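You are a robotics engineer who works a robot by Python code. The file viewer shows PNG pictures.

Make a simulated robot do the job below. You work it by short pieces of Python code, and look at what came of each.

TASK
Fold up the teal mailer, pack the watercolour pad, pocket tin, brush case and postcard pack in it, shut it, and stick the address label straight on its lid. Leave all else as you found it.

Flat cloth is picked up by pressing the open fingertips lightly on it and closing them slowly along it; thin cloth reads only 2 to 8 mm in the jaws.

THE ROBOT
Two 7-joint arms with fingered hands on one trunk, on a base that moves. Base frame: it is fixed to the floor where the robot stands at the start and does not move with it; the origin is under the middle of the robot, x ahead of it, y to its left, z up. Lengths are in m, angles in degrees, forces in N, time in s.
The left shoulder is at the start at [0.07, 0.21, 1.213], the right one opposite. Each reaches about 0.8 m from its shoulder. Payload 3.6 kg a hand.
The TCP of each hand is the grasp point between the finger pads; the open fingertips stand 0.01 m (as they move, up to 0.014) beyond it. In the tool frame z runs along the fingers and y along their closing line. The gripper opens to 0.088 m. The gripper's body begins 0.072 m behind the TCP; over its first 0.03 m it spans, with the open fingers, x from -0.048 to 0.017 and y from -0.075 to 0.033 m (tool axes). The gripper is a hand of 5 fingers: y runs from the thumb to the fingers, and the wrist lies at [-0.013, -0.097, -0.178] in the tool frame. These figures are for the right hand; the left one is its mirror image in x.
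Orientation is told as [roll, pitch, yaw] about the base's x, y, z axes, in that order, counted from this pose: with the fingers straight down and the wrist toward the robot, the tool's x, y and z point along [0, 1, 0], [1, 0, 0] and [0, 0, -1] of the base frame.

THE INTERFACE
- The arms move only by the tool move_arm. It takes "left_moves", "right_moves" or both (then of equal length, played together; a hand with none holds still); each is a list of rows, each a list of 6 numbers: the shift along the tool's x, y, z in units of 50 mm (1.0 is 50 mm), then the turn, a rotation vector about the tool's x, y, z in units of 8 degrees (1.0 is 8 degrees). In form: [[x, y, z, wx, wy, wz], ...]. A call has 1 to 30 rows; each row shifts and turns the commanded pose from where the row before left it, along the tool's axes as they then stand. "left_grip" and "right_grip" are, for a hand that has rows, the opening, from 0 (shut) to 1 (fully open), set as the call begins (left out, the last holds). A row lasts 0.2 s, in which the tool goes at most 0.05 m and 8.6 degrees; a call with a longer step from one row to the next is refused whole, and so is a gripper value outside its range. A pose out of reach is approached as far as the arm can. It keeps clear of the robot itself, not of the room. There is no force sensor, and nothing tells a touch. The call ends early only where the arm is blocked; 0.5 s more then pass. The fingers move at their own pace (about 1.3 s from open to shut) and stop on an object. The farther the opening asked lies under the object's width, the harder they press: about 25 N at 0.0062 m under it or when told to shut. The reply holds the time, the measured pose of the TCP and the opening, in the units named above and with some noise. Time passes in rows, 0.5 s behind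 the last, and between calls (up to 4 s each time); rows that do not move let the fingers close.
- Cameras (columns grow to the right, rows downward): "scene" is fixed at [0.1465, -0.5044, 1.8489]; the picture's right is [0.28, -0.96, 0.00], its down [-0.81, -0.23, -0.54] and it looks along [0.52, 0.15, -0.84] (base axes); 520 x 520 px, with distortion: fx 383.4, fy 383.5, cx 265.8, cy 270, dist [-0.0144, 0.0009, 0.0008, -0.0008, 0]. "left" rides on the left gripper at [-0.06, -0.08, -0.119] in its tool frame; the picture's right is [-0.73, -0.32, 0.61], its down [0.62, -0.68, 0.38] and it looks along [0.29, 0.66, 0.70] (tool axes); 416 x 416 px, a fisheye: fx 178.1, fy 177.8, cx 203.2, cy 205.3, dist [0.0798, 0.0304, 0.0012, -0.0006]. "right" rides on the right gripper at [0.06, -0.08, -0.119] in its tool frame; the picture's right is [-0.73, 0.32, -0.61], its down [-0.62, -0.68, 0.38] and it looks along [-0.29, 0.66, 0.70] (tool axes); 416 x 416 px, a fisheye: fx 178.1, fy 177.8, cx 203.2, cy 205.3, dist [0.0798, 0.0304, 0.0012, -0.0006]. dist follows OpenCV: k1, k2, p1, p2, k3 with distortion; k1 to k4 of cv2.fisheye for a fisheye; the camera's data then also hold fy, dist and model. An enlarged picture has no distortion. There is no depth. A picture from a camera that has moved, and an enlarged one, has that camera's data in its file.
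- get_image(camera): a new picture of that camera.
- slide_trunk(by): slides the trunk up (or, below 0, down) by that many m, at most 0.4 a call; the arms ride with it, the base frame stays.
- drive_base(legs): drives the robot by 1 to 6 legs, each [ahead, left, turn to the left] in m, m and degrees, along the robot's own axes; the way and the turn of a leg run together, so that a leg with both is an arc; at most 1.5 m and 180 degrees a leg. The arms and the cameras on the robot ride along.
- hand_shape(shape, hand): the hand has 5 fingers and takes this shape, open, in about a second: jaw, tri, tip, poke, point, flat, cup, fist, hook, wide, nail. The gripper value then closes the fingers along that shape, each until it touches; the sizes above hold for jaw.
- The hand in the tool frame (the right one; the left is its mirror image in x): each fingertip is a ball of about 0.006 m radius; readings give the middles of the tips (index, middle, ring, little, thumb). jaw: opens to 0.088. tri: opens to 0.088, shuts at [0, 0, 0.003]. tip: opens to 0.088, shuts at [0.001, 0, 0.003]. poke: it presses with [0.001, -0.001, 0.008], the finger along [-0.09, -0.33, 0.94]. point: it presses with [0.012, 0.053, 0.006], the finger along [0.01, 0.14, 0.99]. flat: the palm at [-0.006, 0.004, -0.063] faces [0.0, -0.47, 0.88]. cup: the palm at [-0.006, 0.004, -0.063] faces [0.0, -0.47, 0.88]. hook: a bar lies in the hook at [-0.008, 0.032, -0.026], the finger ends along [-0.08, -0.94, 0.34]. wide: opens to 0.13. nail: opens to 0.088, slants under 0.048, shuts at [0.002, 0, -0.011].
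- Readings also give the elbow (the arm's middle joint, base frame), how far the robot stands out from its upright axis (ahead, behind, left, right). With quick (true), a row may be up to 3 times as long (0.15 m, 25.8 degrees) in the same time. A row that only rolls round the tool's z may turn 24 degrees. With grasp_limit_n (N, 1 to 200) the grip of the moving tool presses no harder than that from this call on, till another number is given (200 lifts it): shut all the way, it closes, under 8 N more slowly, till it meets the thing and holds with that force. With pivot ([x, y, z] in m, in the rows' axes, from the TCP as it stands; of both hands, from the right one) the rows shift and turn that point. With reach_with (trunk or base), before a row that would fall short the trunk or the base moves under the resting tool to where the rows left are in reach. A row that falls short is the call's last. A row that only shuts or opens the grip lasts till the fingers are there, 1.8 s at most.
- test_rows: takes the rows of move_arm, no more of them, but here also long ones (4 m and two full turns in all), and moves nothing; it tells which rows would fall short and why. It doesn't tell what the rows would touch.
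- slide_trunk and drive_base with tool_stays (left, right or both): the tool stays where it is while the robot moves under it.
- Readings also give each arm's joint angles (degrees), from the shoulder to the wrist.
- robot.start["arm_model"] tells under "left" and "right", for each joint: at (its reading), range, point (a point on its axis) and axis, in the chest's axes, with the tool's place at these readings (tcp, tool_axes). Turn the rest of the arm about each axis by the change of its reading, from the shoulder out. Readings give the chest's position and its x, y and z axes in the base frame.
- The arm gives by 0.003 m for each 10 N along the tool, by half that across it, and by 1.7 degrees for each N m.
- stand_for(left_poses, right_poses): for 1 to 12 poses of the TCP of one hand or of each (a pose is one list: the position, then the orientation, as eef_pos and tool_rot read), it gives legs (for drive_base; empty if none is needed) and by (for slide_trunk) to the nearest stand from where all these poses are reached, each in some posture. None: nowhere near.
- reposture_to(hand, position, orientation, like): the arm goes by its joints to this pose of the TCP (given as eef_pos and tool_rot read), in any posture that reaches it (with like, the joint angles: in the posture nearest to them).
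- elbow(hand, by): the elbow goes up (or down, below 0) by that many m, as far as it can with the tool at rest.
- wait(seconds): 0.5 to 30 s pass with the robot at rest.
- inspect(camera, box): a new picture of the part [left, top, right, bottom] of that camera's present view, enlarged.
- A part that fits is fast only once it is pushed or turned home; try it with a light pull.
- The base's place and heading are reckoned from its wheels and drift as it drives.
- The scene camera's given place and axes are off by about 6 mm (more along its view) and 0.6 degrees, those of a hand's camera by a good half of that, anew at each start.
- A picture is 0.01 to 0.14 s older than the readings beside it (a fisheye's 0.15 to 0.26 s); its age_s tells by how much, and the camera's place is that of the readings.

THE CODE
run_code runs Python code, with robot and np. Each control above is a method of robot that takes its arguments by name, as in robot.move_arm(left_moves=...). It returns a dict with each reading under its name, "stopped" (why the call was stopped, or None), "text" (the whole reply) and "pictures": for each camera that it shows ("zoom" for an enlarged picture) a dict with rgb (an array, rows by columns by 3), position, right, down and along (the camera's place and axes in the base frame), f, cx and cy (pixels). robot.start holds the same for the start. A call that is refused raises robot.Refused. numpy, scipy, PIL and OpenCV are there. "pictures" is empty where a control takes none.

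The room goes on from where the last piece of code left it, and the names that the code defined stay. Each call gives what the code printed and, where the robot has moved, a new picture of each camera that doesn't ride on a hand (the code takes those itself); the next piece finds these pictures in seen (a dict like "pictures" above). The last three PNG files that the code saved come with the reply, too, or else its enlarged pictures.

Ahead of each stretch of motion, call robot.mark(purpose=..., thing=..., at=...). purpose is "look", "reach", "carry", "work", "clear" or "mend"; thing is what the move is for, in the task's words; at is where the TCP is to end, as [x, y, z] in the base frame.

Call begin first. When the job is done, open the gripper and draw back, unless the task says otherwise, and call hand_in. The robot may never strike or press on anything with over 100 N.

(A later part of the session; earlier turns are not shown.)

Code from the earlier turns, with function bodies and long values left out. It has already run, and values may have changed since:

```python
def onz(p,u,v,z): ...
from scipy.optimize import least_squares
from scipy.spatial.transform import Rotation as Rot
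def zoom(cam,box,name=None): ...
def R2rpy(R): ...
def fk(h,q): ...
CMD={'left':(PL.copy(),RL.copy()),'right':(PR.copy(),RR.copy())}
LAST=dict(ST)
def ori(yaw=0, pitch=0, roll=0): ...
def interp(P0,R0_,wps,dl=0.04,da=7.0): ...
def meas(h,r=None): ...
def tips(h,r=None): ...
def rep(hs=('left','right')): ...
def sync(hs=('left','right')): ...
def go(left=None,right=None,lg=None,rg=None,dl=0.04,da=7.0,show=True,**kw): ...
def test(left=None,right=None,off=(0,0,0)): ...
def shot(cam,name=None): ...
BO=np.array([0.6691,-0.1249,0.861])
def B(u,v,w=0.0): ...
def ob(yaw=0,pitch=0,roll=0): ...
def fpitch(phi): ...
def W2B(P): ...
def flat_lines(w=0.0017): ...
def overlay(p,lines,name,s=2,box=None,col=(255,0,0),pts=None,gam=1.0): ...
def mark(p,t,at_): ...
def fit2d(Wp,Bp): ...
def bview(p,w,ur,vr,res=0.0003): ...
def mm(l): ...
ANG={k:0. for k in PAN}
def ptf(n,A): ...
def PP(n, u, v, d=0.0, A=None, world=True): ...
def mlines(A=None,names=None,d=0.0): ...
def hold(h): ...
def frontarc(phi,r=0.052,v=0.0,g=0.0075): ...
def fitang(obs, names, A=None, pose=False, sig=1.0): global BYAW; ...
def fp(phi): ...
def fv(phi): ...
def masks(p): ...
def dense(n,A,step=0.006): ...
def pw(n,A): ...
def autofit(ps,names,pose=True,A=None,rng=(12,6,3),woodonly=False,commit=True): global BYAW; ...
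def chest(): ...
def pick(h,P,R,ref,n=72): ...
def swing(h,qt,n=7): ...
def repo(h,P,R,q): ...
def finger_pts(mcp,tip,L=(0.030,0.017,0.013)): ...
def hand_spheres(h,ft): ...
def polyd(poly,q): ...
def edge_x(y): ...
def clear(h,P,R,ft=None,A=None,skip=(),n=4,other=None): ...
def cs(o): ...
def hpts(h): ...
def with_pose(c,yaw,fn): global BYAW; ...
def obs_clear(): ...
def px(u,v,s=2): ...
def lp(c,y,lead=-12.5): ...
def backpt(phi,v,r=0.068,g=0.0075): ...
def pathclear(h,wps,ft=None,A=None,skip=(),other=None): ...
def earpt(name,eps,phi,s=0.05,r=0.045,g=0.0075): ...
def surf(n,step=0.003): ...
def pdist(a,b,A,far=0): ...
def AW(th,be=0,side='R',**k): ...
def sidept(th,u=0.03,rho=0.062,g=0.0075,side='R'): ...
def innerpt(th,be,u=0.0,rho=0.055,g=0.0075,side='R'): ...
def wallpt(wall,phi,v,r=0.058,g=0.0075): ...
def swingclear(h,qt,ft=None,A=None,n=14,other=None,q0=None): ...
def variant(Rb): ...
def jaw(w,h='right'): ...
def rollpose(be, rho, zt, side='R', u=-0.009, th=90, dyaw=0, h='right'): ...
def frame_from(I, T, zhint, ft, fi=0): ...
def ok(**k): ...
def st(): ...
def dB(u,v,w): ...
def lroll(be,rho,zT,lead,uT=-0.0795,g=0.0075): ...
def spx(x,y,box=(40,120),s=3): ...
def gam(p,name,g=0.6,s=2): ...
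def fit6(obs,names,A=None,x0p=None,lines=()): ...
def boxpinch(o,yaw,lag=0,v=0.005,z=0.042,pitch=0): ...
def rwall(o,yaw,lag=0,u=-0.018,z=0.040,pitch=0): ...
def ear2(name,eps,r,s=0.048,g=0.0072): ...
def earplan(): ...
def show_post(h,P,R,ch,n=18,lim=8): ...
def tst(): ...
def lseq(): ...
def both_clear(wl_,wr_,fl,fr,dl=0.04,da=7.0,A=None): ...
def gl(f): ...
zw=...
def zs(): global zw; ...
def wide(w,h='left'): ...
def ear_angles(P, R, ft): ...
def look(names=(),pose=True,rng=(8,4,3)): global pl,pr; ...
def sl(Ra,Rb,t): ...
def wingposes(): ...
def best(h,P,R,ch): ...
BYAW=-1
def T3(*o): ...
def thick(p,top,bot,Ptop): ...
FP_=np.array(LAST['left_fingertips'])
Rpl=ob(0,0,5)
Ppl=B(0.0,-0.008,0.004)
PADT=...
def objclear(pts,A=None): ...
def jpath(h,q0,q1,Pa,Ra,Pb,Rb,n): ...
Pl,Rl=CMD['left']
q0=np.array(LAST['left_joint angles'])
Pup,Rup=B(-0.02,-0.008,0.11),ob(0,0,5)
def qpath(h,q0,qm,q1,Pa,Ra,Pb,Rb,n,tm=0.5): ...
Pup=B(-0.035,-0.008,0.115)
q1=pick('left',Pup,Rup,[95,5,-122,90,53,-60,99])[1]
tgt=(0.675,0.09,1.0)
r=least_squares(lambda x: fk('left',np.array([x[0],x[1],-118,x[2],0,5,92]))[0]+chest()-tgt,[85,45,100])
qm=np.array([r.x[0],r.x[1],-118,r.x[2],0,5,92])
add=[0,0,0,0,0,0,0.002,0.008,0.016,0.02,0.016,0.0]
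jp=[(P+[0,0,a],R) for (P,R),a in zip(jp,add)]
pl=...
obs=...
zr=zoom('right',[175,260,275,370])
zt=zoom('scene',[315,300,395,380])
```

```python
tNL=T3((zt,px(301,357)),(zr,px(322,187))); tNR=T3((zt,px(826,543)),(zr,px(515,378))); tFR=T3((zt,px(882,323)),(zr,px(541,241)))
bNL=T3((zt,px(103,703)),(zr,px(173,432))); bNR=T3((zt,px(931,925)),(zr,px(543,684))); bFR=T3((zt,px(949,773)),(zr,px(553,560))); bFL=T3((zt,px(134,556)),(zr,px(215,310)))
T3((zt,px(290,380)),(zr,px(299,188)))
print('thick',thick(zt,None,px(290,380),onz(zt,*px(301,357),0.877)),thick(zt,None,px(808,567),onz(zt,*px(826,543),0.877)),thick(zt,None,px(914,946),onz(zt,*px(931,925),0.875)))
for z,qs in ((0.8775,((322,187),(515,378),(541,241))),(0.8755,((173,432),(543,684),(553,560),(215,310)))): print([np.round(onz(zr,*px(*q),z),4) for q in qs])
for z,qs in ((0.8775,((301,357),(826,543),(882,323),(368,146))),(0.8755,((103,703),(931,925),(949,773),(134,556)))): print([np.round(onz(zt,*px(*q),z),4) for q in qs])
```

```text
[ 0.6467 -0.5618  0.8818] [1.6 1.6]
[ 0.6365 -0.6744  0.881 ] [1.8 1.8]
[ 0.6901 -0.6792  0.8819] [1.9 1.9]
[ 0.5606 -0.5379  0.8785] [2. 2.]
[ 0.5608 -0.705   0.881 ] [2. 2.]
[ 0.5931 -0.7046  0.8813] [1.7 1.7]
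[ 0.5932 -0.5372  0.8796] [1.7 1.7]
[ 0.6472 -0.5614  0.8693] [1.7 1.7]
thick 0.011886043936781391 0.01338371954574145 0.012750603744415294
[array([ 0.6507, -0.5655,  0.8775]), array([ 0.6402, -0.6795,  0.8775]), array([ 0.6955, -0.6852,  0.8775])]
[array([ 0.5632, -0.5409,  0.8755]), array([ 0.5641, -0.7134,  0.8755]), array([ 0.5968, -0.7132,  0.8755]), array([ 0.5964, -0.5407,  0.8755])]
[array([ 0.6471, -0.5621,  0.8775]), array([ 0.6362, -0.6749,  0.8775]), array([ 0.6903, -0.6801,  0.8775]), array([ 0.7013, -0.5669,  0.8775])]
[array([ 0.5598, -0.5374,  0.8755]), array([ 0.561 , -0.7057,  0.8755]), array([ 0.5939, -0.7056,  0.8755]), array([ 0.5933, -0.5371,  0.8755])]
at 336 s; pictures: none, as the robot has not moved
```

```python
Rpl=ob(0,0,5); Ppl=B(-0.0005,-0.008,0.0055)
e_=meas('left')[0]-CMD['left'][0]
wL=[(B(-0.002,-0.008,0.08)-e_*0.5,Rpl,0.02),(Ppl+[0,0,0.015]-e_*0.5,Rpl,0.018),(Ppl-e_*0.5,Rpl,0.006)]
TIN=np.array([0.670,-0.622]); Rt=ori(-5.4,0,0)
wR=[(np.array([0.655,-0.58,0.97]),ori(-4,-1,0),0.035),(np.r_[TIN+[0,0.004],0.915],Rt,0.02)]
if ok(left=wL,right=wR):
    go(left=wL,right=wR,rg=0.070/0.088); st(); print(LAST['left_fingertips'])
    pl=shot('left'); overlay(pl,mlines(ANG),'o2.png',2,gam=0.7)
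    zr=zoom('right',[120,150,320,350]); gam(zr,'zr.png',0.8)
```

```text
left pos [ 0.7012 -0.1054  0.8691] rpy [4.7, -0.1, -3.5] err mm [-0.8 -0.1  1.7] deg [-0.3 -0.1  0.4] w 0.1019 q [77.6, 2.7, -116.2, 77.3, 40.1, -63.2, 95.0]
right pos [ 0.6679 -0.6205  0.9165] rpy [0.0, 0.1, -5.5] err mm [-2.1 -2.5  1.5] deg [ 0.   0.1 -0.1] w 0.068 q [62.3, 77.0, -88.8, 70.0, 96.7, -26.6, -5.2]
t 338.5 stopped None chest [0.1619, -0.0542, 1.2688] base [0.1589, -0.0532, -0.1]
left [[57.1, -13.2, 10.2], [57.1, 0.7, 9.0], [56.4, 13.8, 12.2], [49.2, 26.5, 27.7], [-55.5, -10.3, 8.9]]
right [[41.8, -521.2, 52.5], [42.3, -535.1, 52.0], [41.8, -548.8, 55.1], [41.8, -562.3, 67.4], [-40.0, -522.9, 53.3]]
[[-0.0047, 0.0578, -0.0029], [0.0091, 0.0578, -0.0006], [0.0224, 0.0572, -0.0027], [0.0364, 0.0501, -0.0171], [-0.0011, -0.0548, -0.0015]]
at 339 s; pictures: scene, o2.png, zr.png
```

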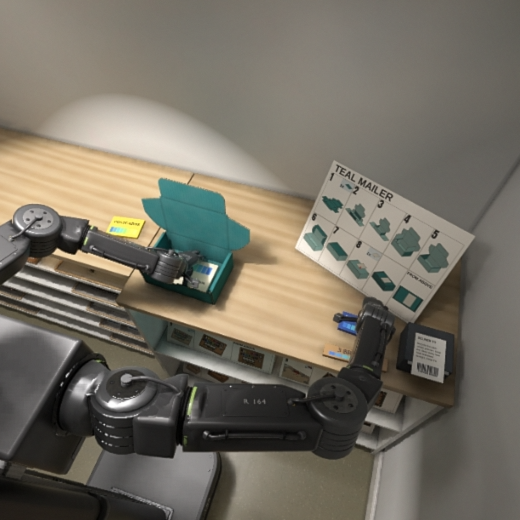

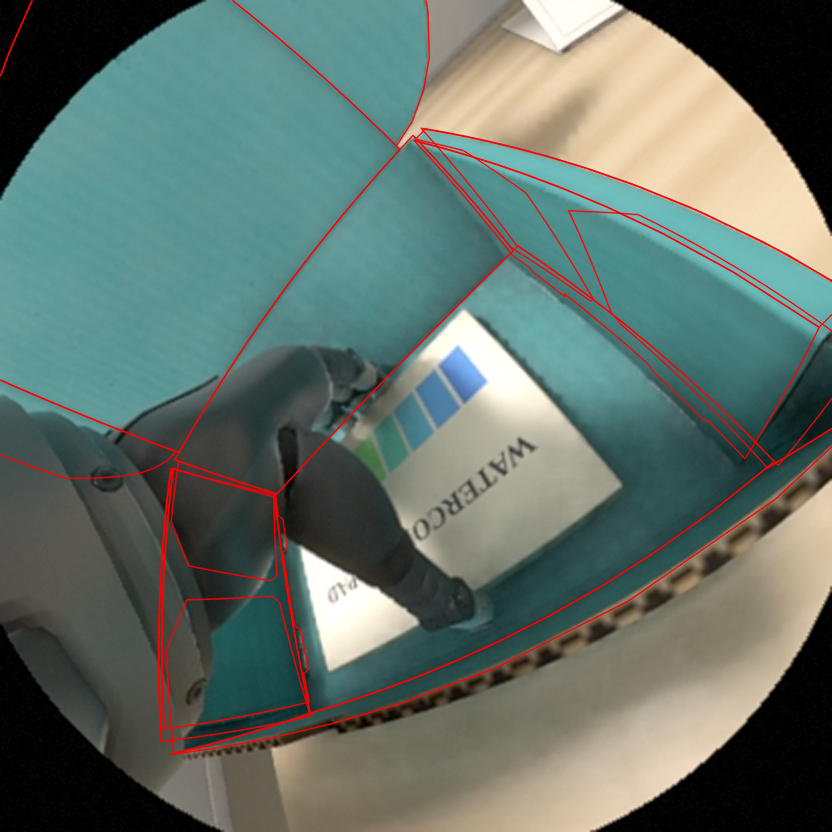

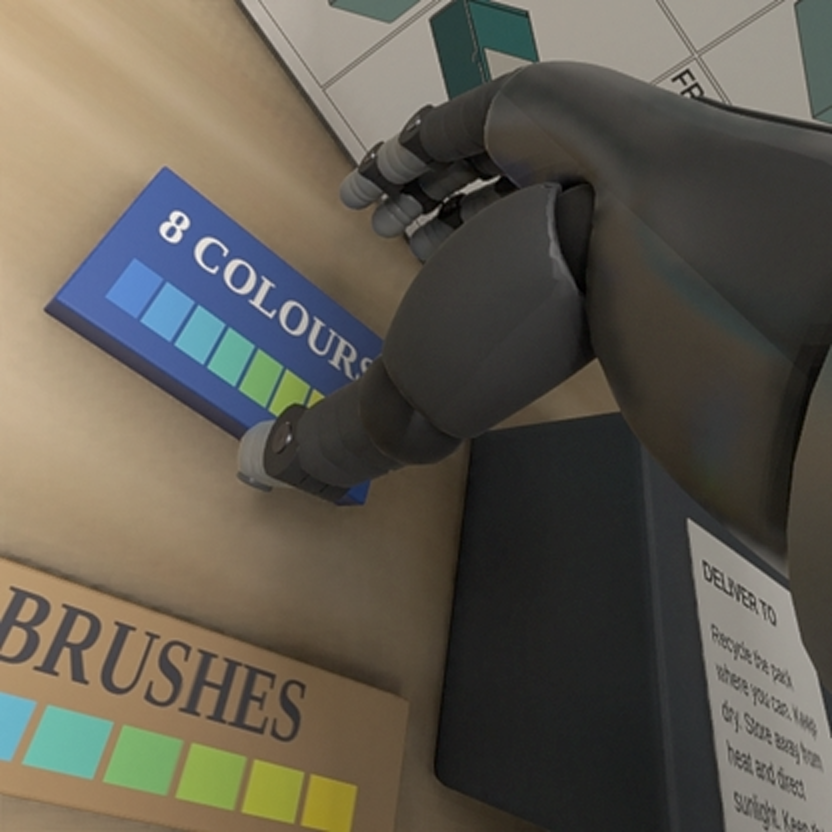

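```python
for z in (0.874,0.878):
    c=[onz(zr,*px(*q),z) for q in ((165,167),(55,300),(363,503))]
    print(np.round(c,4).tolist(),np.linalg.norm(c[0]-c[1]),np.linalg.norm(c[2]-c[1]),np.round((c[0]+c[2])/2,4),np.degrees(np.arctan2(*(c[1]-c[2])[[1,0]]))-90)
print(np.round(onz(zr,*px(410,702),0.874),4))
```

```text
[[0.7059, -0.5714, 0.874], [0.6501, -0.5657, 0.874], [0.6392, -0.6812, 0.874]] 0.056060060004949494 0.1159468189209623 [ 0.6726 -0.6263  0.874 ] -5.393826168887699
[[0.7031, -0.571, 0.878], [0.6487, -0.5655, 0.878], [0.6381, -0.678, 0.878]] 0.054663801693977866 0.11305899273000164 [ 0.6706 -0.6245  0.878 ] -5.393826168887699
[ 0.5947 -0.7139  0.874 ]
at 339 s; pictures: none, as the robot has not moved
```

```python
sync(('right',))
Pl,Rl=CMD['left']
POST=np.array([0.8194,0.188]); Rq=ori(7.2,0,0)
wL=[(Pl+[0,0,0.002],Rl,0.001),(Pl+[0,0,0.03],Rl,0.015),(Pl+[-0.004,0,0.105],Rl),(np.array([0.695,0.02,0.985]),ori(0,0,3)),(np.array([0.74,0.14,0.975]),ori(4,0,1)),(np.r_[POST+[-0.004,-0.003],0.925],Rq)]
print(pathclear('left',wL[1:],wide(0.111)))
TIN=np.array([0.672,-0.6255])
wR=[(np.r_[TIN+[0,0.004],0.888],Rt,0.014),(np.r_[TIN+[0,0.004],0.8725],Rt,0.005)]
if ok(left=wL,right=wR):
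    mark('reach','pocket tin',wR[-1][0])
    go(left=wL,right=wR,lg=0.111/0.13); print(np.round(tips('right'),4))
    zs(); overlay(zw,mlines(ANG),'o.png',2)
    zr=zoom('right',[120,150,320,350]); gam(zr,'zr.png',0.8)
    zl=zoom('left',[110,130,330,350]); gam(zl,'zl.png',1.2)
```

```text
front/th4:5 at 0/47
left pos [0.8114 0.1828 0.9256] rpy [0.0, -0.2, 7.4] err mm [-4.  -2.2  0.6] deg [ 0.  -0.2  0.2] w 0.1105 q [87.0, 36.5, -117.7, 75.1, 54.3, -40.7, 72.7]
right pos [ 0.6746 -0.6198  0.8714] rpy [0.0, 0.2, -5.5] err mm [ 2.6  1.7 -1.1] deg [ 0.   0.2 -0.1] w 0.068 q [58.0, 71.0, -90.0, 61.2, 106.0, -22.0, -14.3]
t 343.2 stopped None chest [0.1621, -0.0547, 1.2679] base [0.1589, -0.0532, -0.1]
[[ 0.7158 -0.6189  0.8689]
 [ 0.7153 -0.6328  0.8684]
 [ 0.7139 -0.6465  0.8715]
 [ 0.7131 -0.6599  0.8838]
 [ 0.6341 -0.6151  0.8697]]
at 343 s; pictures: scene, o.png, zr.png, zl.png
```

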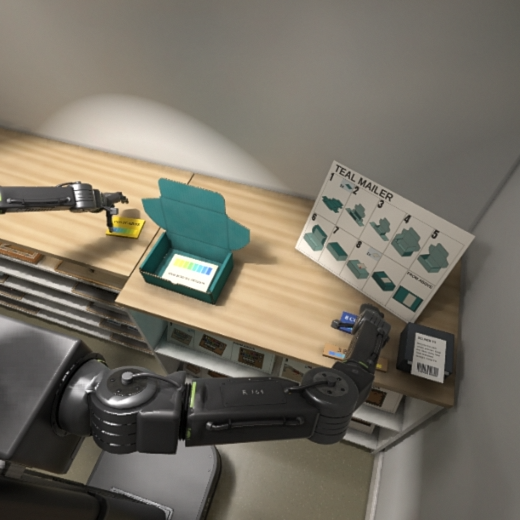

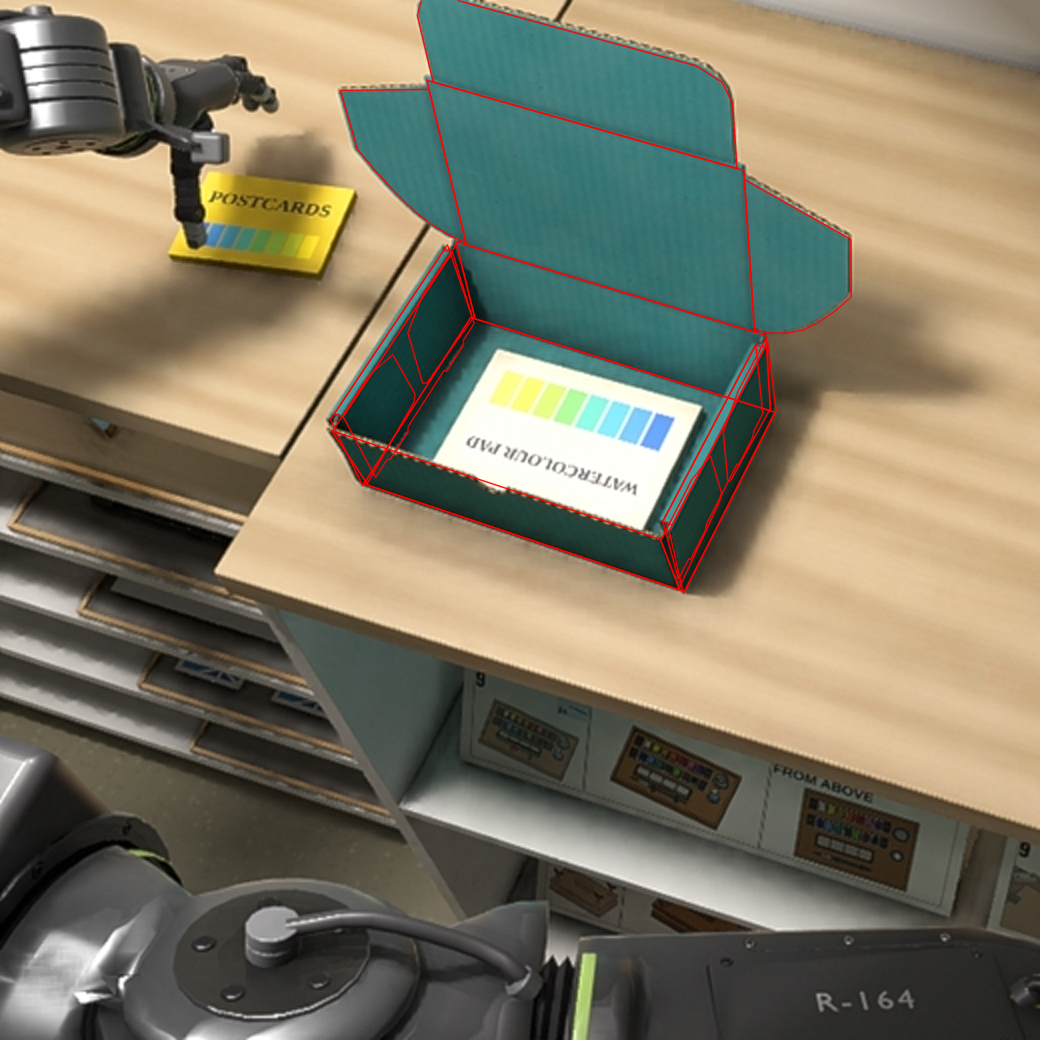

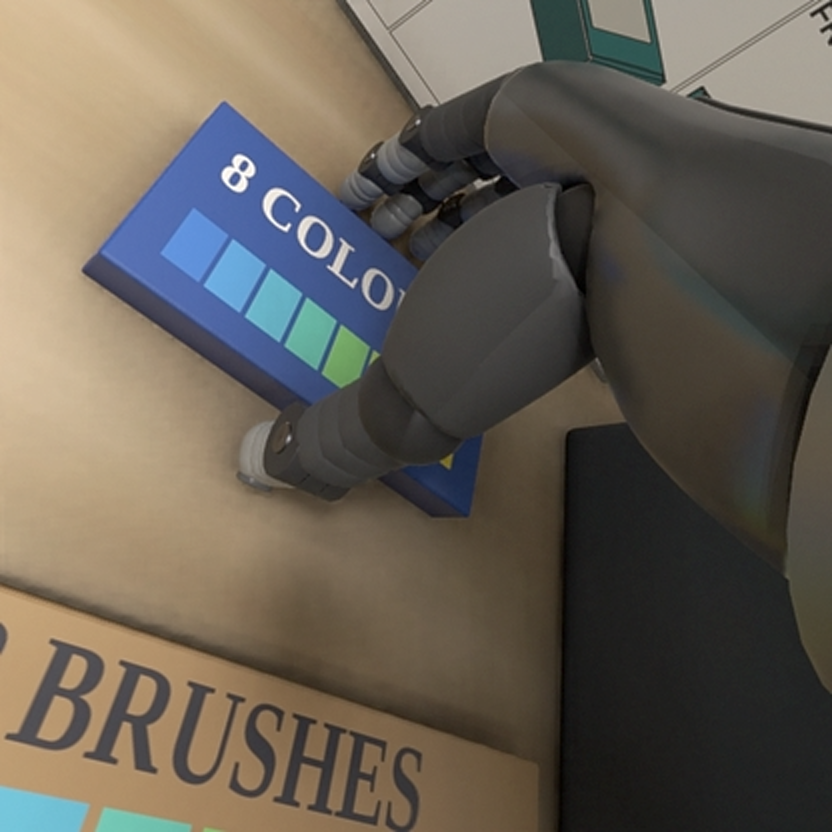

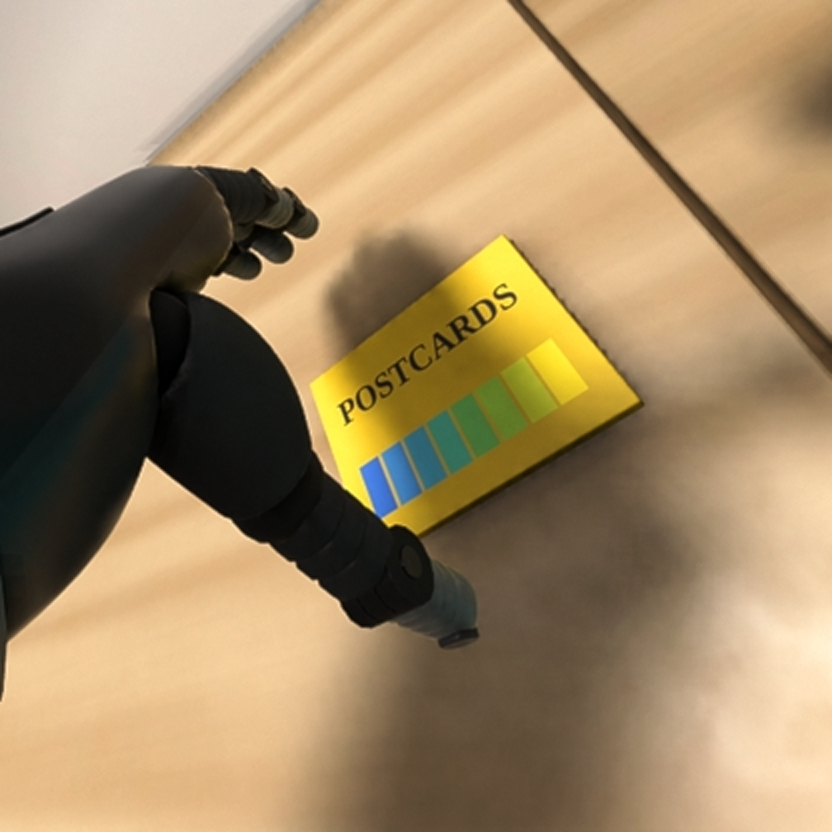

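```python
go(right=[(CMD['right'][0]+[-0.002,0,0.0005],Rt)],rg=0.035/0.088,grasp_limit_n=14,show=False); go(right=hold('right')); print(LAST['right_fingertips'])
FT=np.array(LAST['right_fingertips'])
for u in (0.018,0.022,0.026): print(u,cs(clear('right',B(u,0.004,0.0215),ob(0,0,0),jaw(0.061),n=3)))
for u in (-0.032,-0.036): print(u,cs(clear('right',B(u,0.004,0.0215),ob(0,0,0),jaw(0.039),n=3)))
Pr,Rr=CMD['right']
wR=[(Pr+[0,0,0.012],Rr,0.008),(Pr+[-0.003,0.01,0.06],Rr,0.03),(np.array([0.665,-0.42,0.985]),ori(-3,0,0)),(B(-0.01,-0.10,0.115),ob(0,0,0)),(B(0.015,0.0,0.10),ob(0,0,0)),(B(0.023,0.004,0.06),ob(0,0,0),0.025),(B(0.023,0.004,0.032),ob(0,0,0),0.015),(B(0.023,0.004,0.0215),ob(0,0,0),0.006)]
TINT=np.array([[x_-0.004,y_,0.004] for x_ in np.linspace(-0.057,0.057,7) for y_ in (-0.027,0,0.027)])
print(ok(right=wR),pathclear('right',wR[2:],FT),[objclear(P+TINT@R.T) for P,R in interp(*wR[2],wR[3:6],0.03)])
```

```text
right pos [ 0.6732 -0.6201  0.8719] rpy [0.0, 0.2, -5.5] err mm [ 3.2  1.4 -1.1] deg [ 0.   0.2 -0.1] w 0.0503 q [58.1, 71.4, -90.1, 61.8, 105.6, -21.9, -13.8]
t 344.4 stopped None chest [0.1622, -0.0546, 1.2679] base [0.1589, -0.0532, -0.1]
[[0.0043, 0.0335, 0.0032], [-0.0093, 0.0336, 0.0026], [-0.0228, 0.0331, -0.0001], [-0.0356, 0.0291, -0.0099], [0.0016, -0.031, 0.0024]]
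0.018 back/mid4:6 base/mid6:10 table/mid6:12
0.022 back/mid4:2 base/mid6:10 table/mid6:12
0.026 back/mid4:-2 base/mid6:10 lid/lit1:12
-0.032 front/th2:-1 base/mid6:10 table/mid6:12
-0.036 front/th2:-5 base/mid6:10 table/mid6:12
True back/mid2:2 at 63/64 ['dustR 100', 'dustR 82', 'dustR 69', 'sideR 55', 'sideR 37', 'stripR 32', 'sideR 30', 'stripR 29', 'sideR 26', 'stripR 22', 'stripR 26', 'lid 32', 'back 27', 'back 21']
at 344 s; pictures: scene
```

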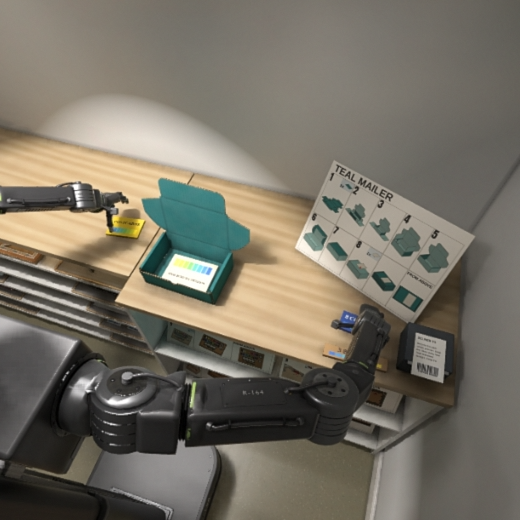

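```python
sync(('right',))
mark('carry','pocket tin',wR[-1][0])
Pr,Rr=CMD['right']
wR=[(Pr+[0,0,0.012],Rr,0.008),(Pr+[-0.003,0.01,0.06],Rr,0.03),(np.array([0.665,-0.42,0.985]),ori(-3,0,0)),(B(-0.01,-0.10,0.115),ob(0,0,0)),(B(0.012,0.0,0.10),ob(0,0,0)),(B(0.019,0.004,0.05),ob(0,0,0),0.025)]
if ok(right=wR):
    go(right=wR,dl=0.045); st(); print(LAST['right_fingertips'])
    pr=shot('right'); overlay(pr,mlines(ANG),'o3.png',2,gam=0.7)
```

```text
right pos [ 0.7217 -0.0948  0.9091] rpy [0.0, -0.1, -3.8] err mm [ 0.  -0.7 -2.4] deg [-0.  -0.1  0.1] w 0.0488 q [74.4, 22.4, -102.3, 91.0, 35.1, -67.7, 90.1]
t 349.9 stopped None chest [0.1637, -0.0517, 1.2698] base [0.1589, -0.0532, -0.1]
left [[152.8, 294.3, 66.6], [150.1, 308.2, 64.7], [148.0, 322.3, 68.6], [141.5, 333.6, 85.3], [32.3, 275.2, 65.9]]
right [[52.6, 7.6, 44.5], [52.7, -6.0, 45.1], [52.2, -19.5, 47.8], [48.2, -32.3, 57.6], [-12.3, 1.9, 44.9]]
[[0.0043, 0.0335, 0.0032], [-0.0093, 0.0336, 0.0026], [-0.0228, 0.0331, -0.0001], [-0.0356, 0.0291, -0.0099], [-0.0013, -0.0314, 0.0026]]
at 350 s; pictures: scene, o3.png
```

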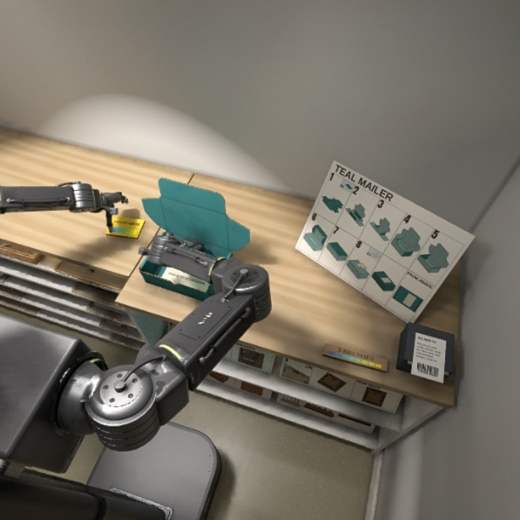

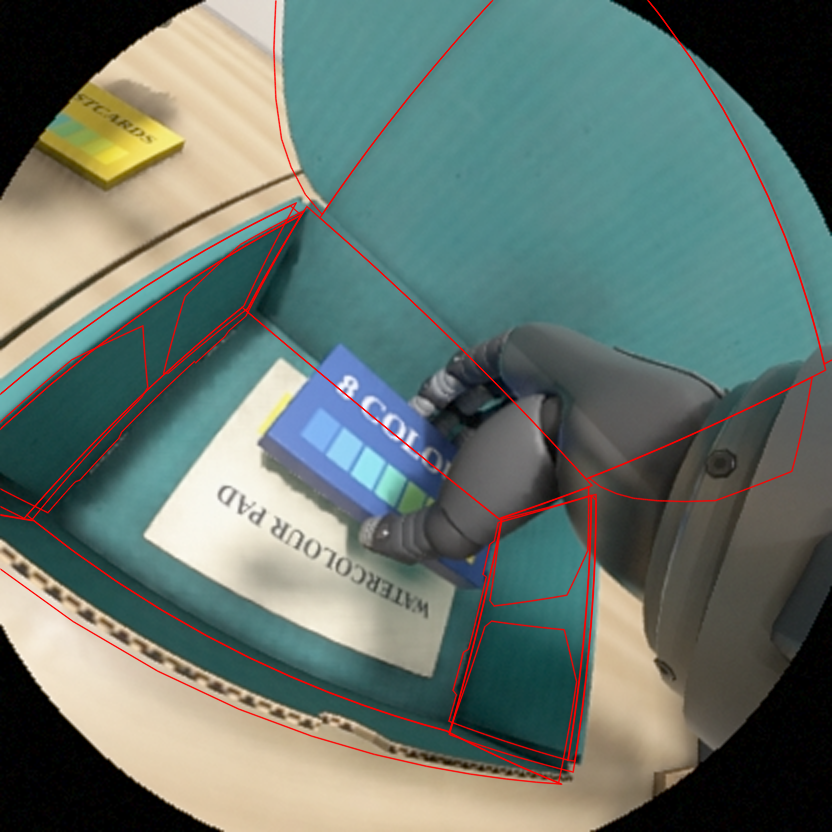

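```python
print([np.round(W2B(onz(pr,*px(*q),BO[2]+0.0113))*1000,1)[:2].tolist() for q in ((145,538),(278,358),(432,676))])
e_=meas('right')[0]-CMD['right'][0]
Pp=B(0.0245,0.004,0.0215)-e_
go(right=[(Pp+[0,0,0.008],ob(0,0,0),0.012),(Pp,ob(0,0,0),0.004)]); st()
pr=shot('right'); overlay(pr,mlines(ANG),'o3.png',2,gam=0.7)
```

```text
[[-52.5, 71.1], [52.7, 76.3], [-46.9, -78.4]]
right pos [ 0.7264 -0.0939  0.8857] rpy [-0.1, -0.1, -3.8] err mm [-0.8 -0.2  0.3] deg [-0.1 -0.1  0.1] w 0.0485 q [71.8, 20.8, -102.8, 86.8, 33.0, -65.2, 90.2]
t 351.1 stopped None chest [0.1636, -0.0515, 1.2698] base [0.1589, -0.0532, -0.1]
left [[152.7, 294.5, 66.6], [150.0, 308.4, 64.7], [147.9, 322.5, 68.6], [141.4, 333.8, 85.3], [32.2, 275.2, 65.9]]
right [[57.2, 8.8, 21.1], [57.3, -4.8, 21.7], [56.6, -19.6, 24.7], [52.8, -31.1, 34.2], [-7.1, 4.2, 22.2]]
at 351 s; pictures: scene, o3.png
```

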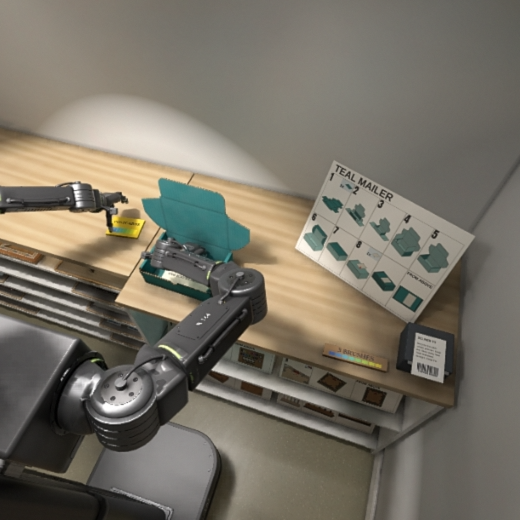

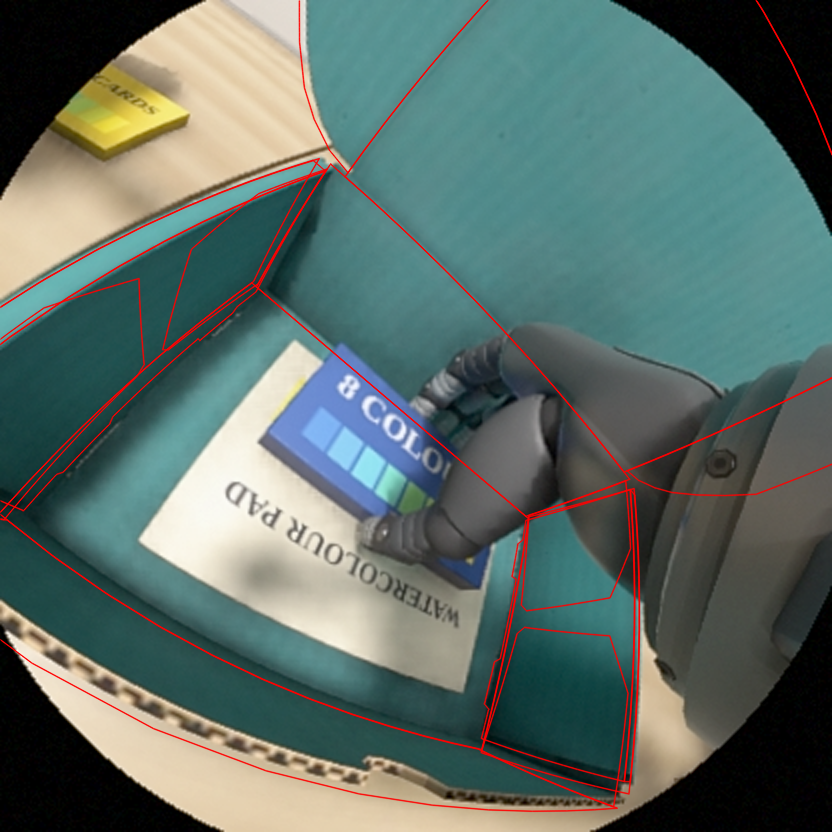

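```python
Pr,Rr=CMD['right']
go(right=[(Pr+[0,0,-0.002],Rr)],show=False)
Pr,Rr=CMD['right']
BR=np.array([0.579,-0.625]); Rb_=ori(0.3,0,0)
wR=[(Pr+dB(-0.002,0,0.001),Rr,0.0012),(Pr+dB(-0.003,0,0.03),Rr,0.02),(B(0.0,-0.01,0.105),ob(0,0,0)),(B(-0.03,-0.13,0.115),ob(0,0,0)),(np.array([0.61,-0.45,0.975]),ori(-1,0,0)),(np.r_[BR+[0,0.012],0.935],Rb_),(np.r_[BR+[0,0.004],0.905],Rb_,0.02)]
print(pathclear('right',wR[1:],jaw(0.061)))
if ok(right=wR):
    mark('reach','brush case',np.r_[BR,0.872])
    go(right=wR,rg=0.060/0.088,dl=0.045)
    zr=zoom('right',[100,130,340,370]); gam(zr,'zr.png',0.8)
    zs(); overlay(zw,mlines(ANG),'o.png',2)
```

```text
back/mid4:2 at 0/65
right pos [ 0.5778 -0.6209  0.9024] rpy [-0.2, -0.2, 0.2] err mm [-1.2  0.1 -2.6] deg [-0.2 -0.2 -0.1] w 0.0592 q [75.1, 90.6, -111.7, 84.3, 110.9, -17.3, -22.5]
t 357.2 stopped None chest [0.1617, -0.0528, 1.2673] base [0.1589, -0.0532, -0.1]
at 357 s; pictures: scene, zr.png, o.png
```

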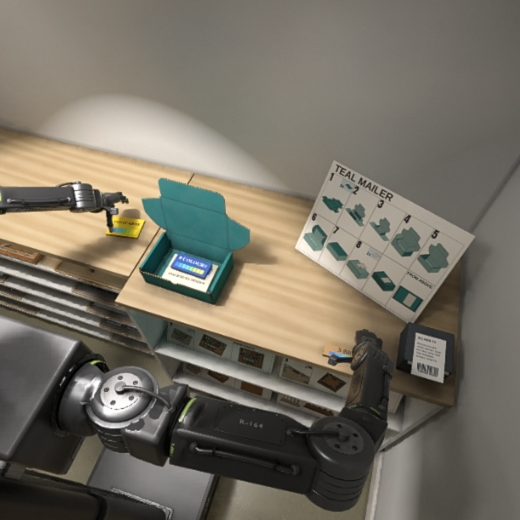

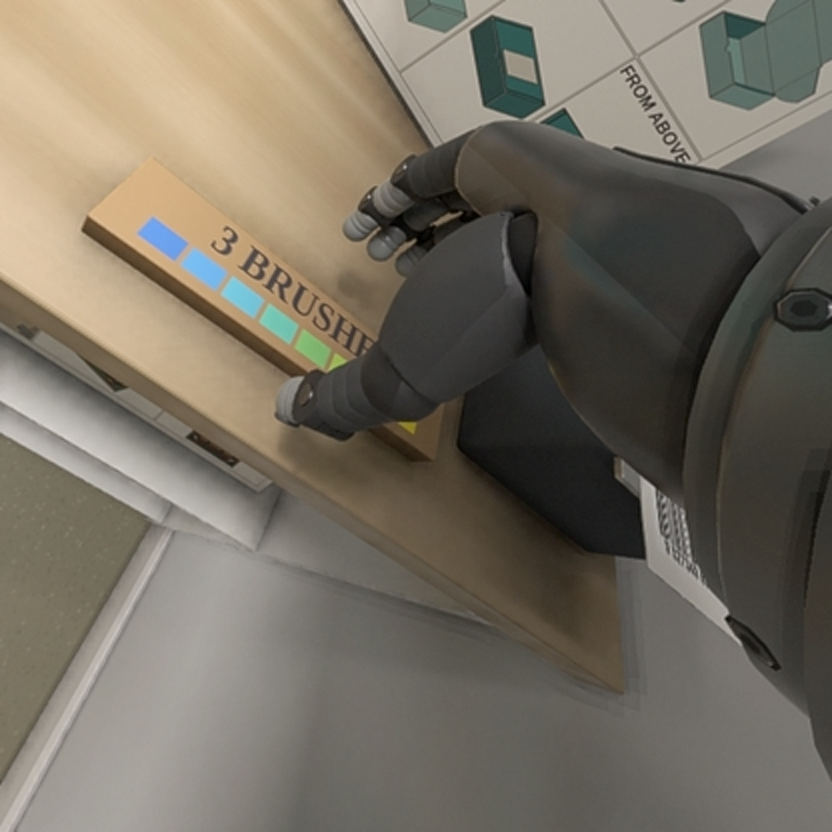

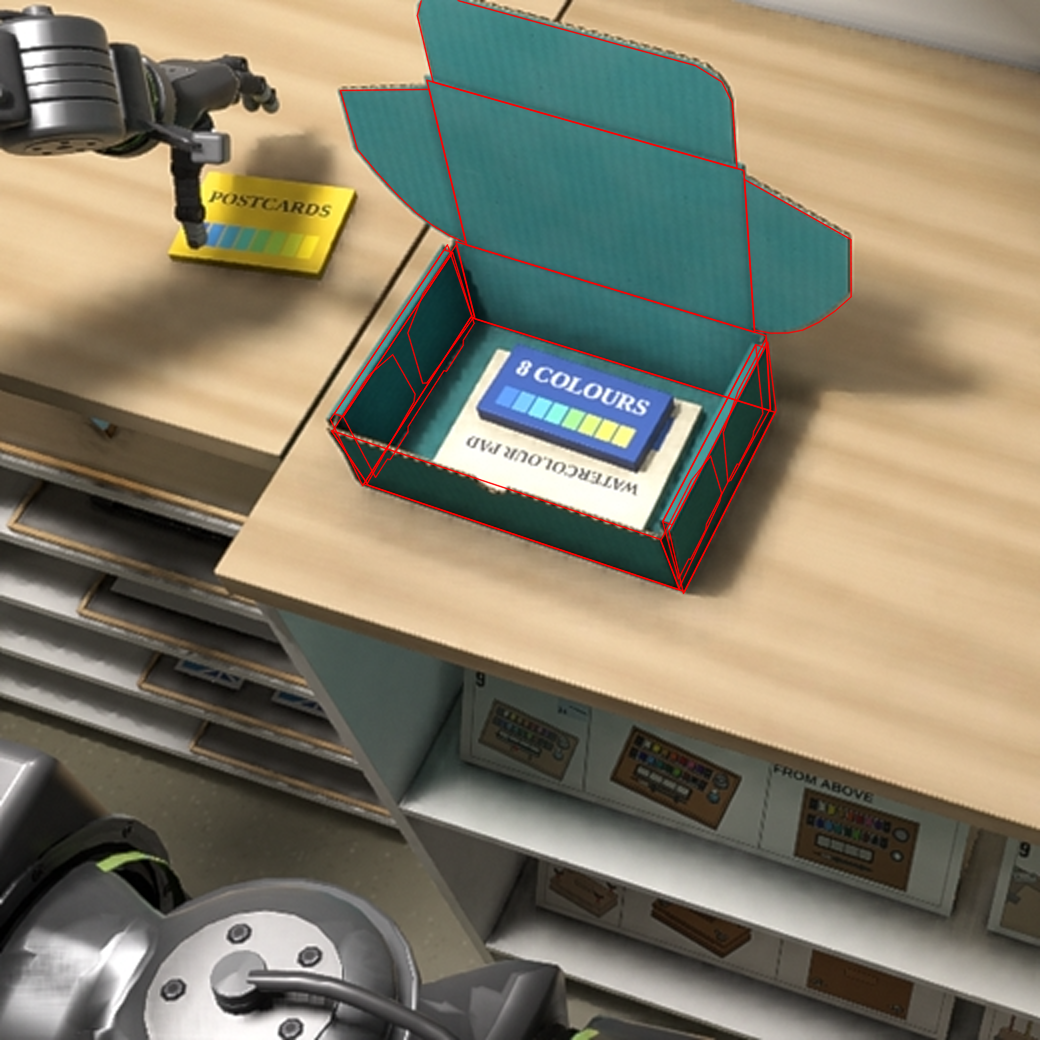

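```python
pr=shot('right'); pl=shot('left'); zs()
gam(pr,'a.png',0.7); gam(pl,'b.png',0.7); overlay(zw,mlines(ANG),'c.png',2)
rep()
```

```text
left pos [0.8126 0.1819 0.9243] rpy [0.0, -0.2, 7.5] err mm [-2.8 -3.1 -0.7] deg [ 0.  -0.2  0.3] w 0.1105 q [87.1, 36.4, -117.6, 75.0, 54.5, -40.8, 72.5]
right pos [ 0.5778 -0.6209  0.9024] rpy [-0.2, -0.2, 0.2] err mm [-1.2  0.1 -2.6] deg [-0.2 -0.2 -0.1] w 0.0592 q [75.1, 90.6, -111.7, 84.3, 110.9, -17.3, -22.5]
t 357.2 stopped None chest [0.1617, -0.0528, 1.2673] base [0.1589, -0.0532, -0.1]
at 357 s; pictures: a.png, b.png, c.png
```

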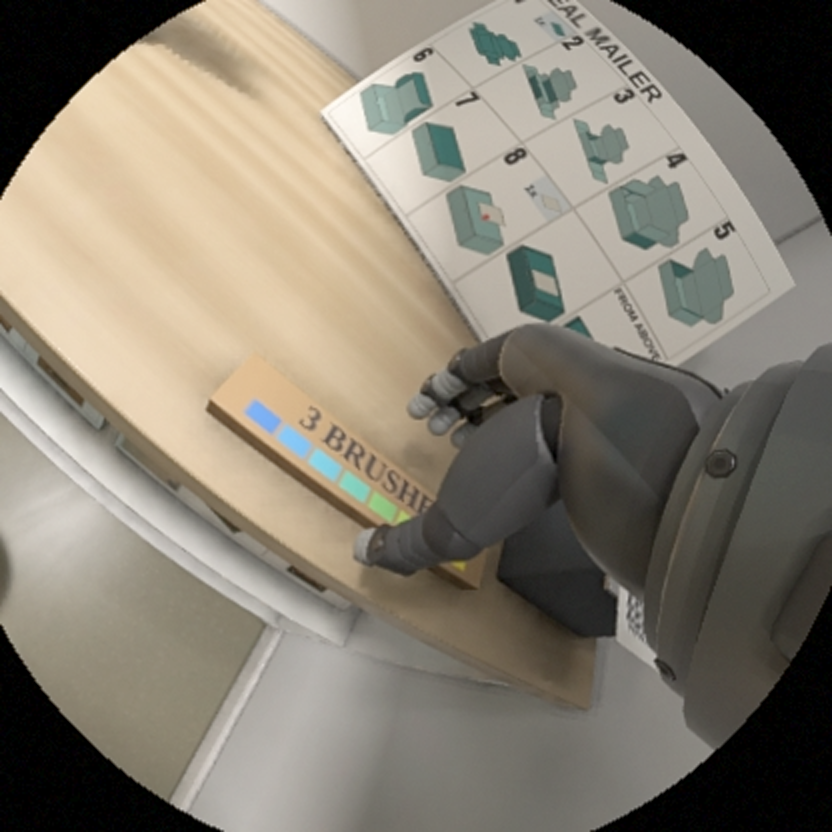

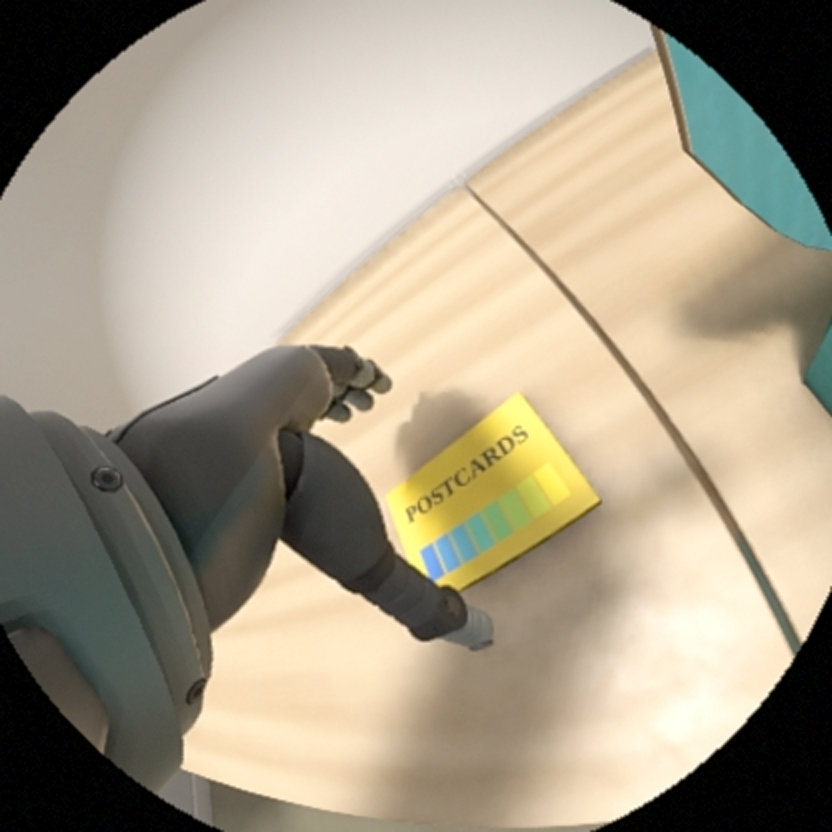

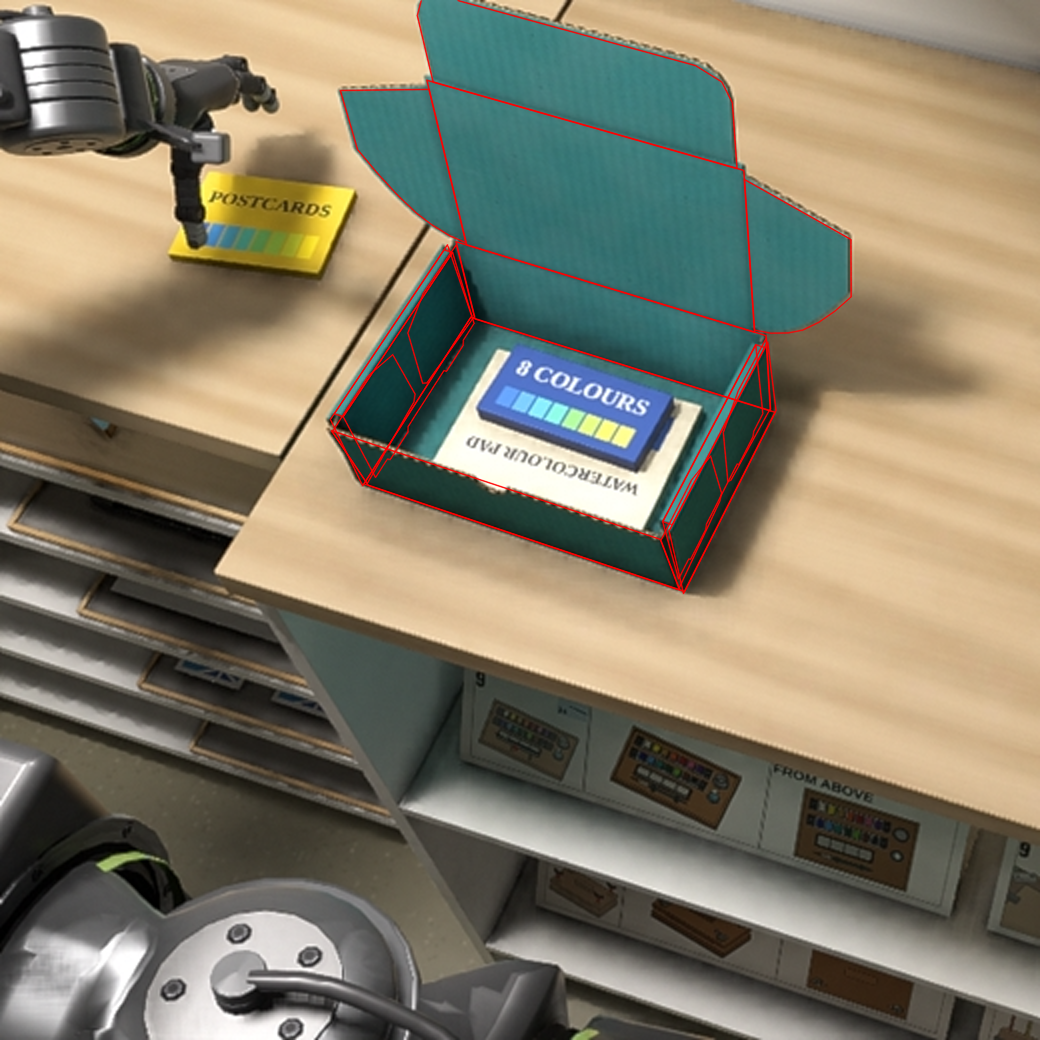

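```python
zt=BO[2]
c=[onz(zr,*px(*q),zt+0.0127) for q in ((153,158),(87,217),(435,459))]
print(np.round(c,4), np.linalg.norm(c[0]-c[1]), np.linalg.norm(c[2]-c[1]), (c[0]+c[2])/2, np.degrees(np.arctan2(-(c[1]-c[2])[0],(c[1]-c[2])[1])))
c=[onz(pr,*px(*q),zt+0.0127) for q in ((252,353),(207,403),(478,581))]
print(np.round(c,4))
c=[onz(zl,*px(*q),zt+0.0075) for q in ((311,384),(503,236),(641,401))]
print(np.round(c,4), np.linalg.norm(c[0]-c[1]), np.linalg.norm(c[2]-c[1]), (c[0]+c[2])/2, np.degrees(np.arctan2(-(c[0]-c[1])[0],(c[0]-c[1])[1])))
print(tips('right')); print(tips('left'))
Pp=B(-0.032,0.004,0.0215)
for pit in (0,8,15):
  for u in (-0.032,-0.029):
    print(pit,u,cs(clear('right',B(u,0.004,0.0215),ob(0,pit,0),jaw(0.033))),'|',cs(clear('right',B(u,0.004,0.0215),ob(0,pit,0),jaw(0.04))))
zb=zoom('right',[90,160,260,330]); gam(zb,'a.png',0.8)
```

```text
[[ 0.5961 -0.5406  0.8742]
 [ 0.562  -0.5401  0.8742]
 [ 0.5637 -0.711   0.8742]] 0.03413770700580383 0.17088282122585977 [ 0.5799 -0.6258  0.8742] 0.5679518827495647
[[ 0.5945 -0.5388  0.8742]
 [ 0.5602 -0.54    0.8742]
 [ 0.5671 -0.7087  0.8742]]
[[0.8444 0.2382 0.869 ]
 [0.8576 0.1317 0.869 ]
 [0.7821 0.1216 0.869 ]] 0.10726513594966547 0.07619835066990953 [0.8132 0.1799 0.869 ] 7.1096856389150975
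[[ 0.6142 -0.6155  0.8997]
 [ 0.6135 -0.6294  0.8994]
 [ 0.6153 -0.6435  0.9021]
 [ 0.615  -0.6569  0.9136]
 [ 0.5408 -0.6213  0.9007]]
[[0.8738 0.1849 0.9296]
 [0.8721 0.1989 0.9277]
 [0.8709 0.2132 0.9316]
 [0.8652 0.2248 0.9483]
 [0.7523 0.1738 0.9289]]
0 -0.032 front/th2:1 base/mid6:10 table/mid6:12 stripR/palm:63 | front/th2:-2 base/mid6:10 table/mid6:12 back/mid2:61
0 -0.029 front/th2:4 base/mid6:10 table/mid6:12 back/ring2:60 | front/th2:1 base/mid6:10 table/mid6:12 back/mid2:58
8 -0.032 front/th2:3 base/mid6:7 table/mid6:9 back/ring2:60 | front/th2:1 base/mid6:6 table/mid6:8 back/ring2:58
8 -0.029 front/th2:6 base/mid6:7 table/mid6:9 back/ring2:57 | front/th2:4 base/mid6:6 table/mid6:8 back/ring2:55
15 -0.032 base/mid6:4 front/th2:6 table/mid6:6 back/ring2:57 | base/mid6:3 front/th2:4 table/mid6:5 back/ring2:55
15 -0.029 base/mid6:4 table/mid6:6 front/th2:9 back/ring2:54 | base/mid6:3 table/mid6:5 front/th2:7 back/ring2:52
at 357 s; pictures: a.png
```

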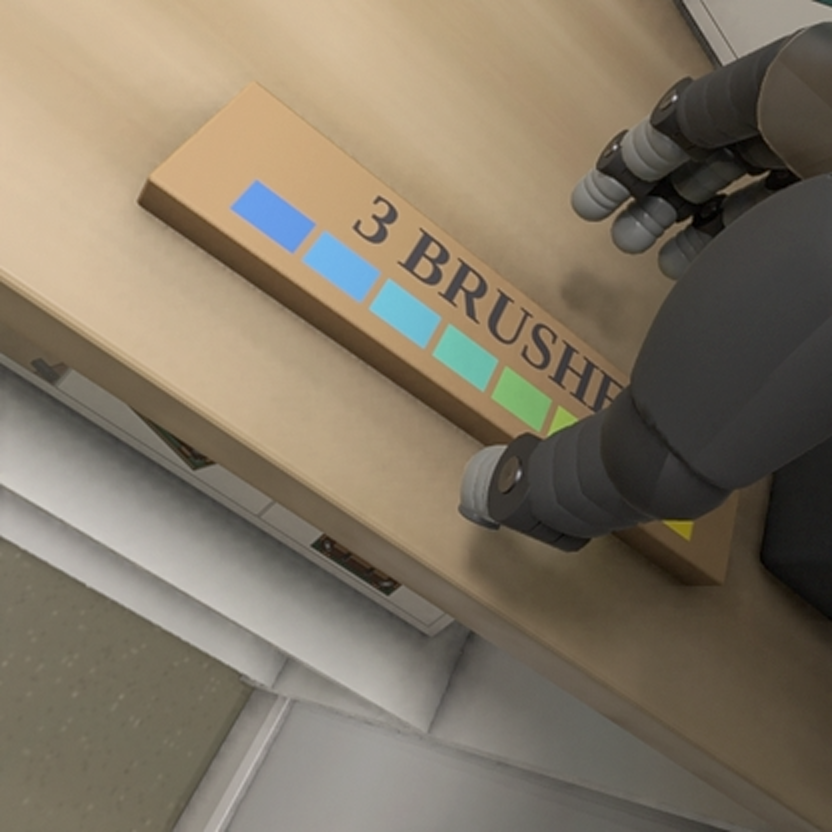

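```python
zl=zoom('left',[170,170,320,320]); gam(zl,'a.png',0.8)
c=[onz(zw,*px(*q),zt+0.0075) for q in ((208,172),(356,187),(322,272),(170,256))]
print(np.round(c,4),np.mean(c,0))
c=[onz(zw,*px(*q),zt+0.024) for q in ((512,347),(672,397),(637,463),(478,410))]
print(np.round(W2B(np.array(c)),4))
c=[onz(pl,*px(*q),zt+0.0075) for q in ((388,494),(518,393),(601,499))]
print(np.round(c,4),(c[0]+c[2])/2)
print(LAST['left_fingertips'])
```

```text
[[0.844  0.243  0.869 ]
 [0.8612 0.1346 0.869 ]
 [0.784  0.122  0.869 ]
 [0.7669 0.2298 0.869 ]] [0.814  0.1823 0.869 ]
[[ 0.045   0.0621  0.024 ]
 [ 0.0452 -0.0536  0.024 ]
 [-0.0087 -0.0543  0.024 ]
 [-0.0075  0.0591  0.024 ]]
[[0.8457 0.2375 0.869 ]
 [0.8588 0.1325 0.869 ]
 [0.783  0.1213 0.869 ]] [0.8143 0.1794 0.869 ]
[[-0.005, 0.0611, -0.0051], [0.0091, 0.0612, -0.0032], [0.0234, 0.0619, -0.0071], [0.0357, 0.0578, -0.0238], [-0.0002, -0.0608, -0.0048]]
at 357 s; pictures: a.png
```

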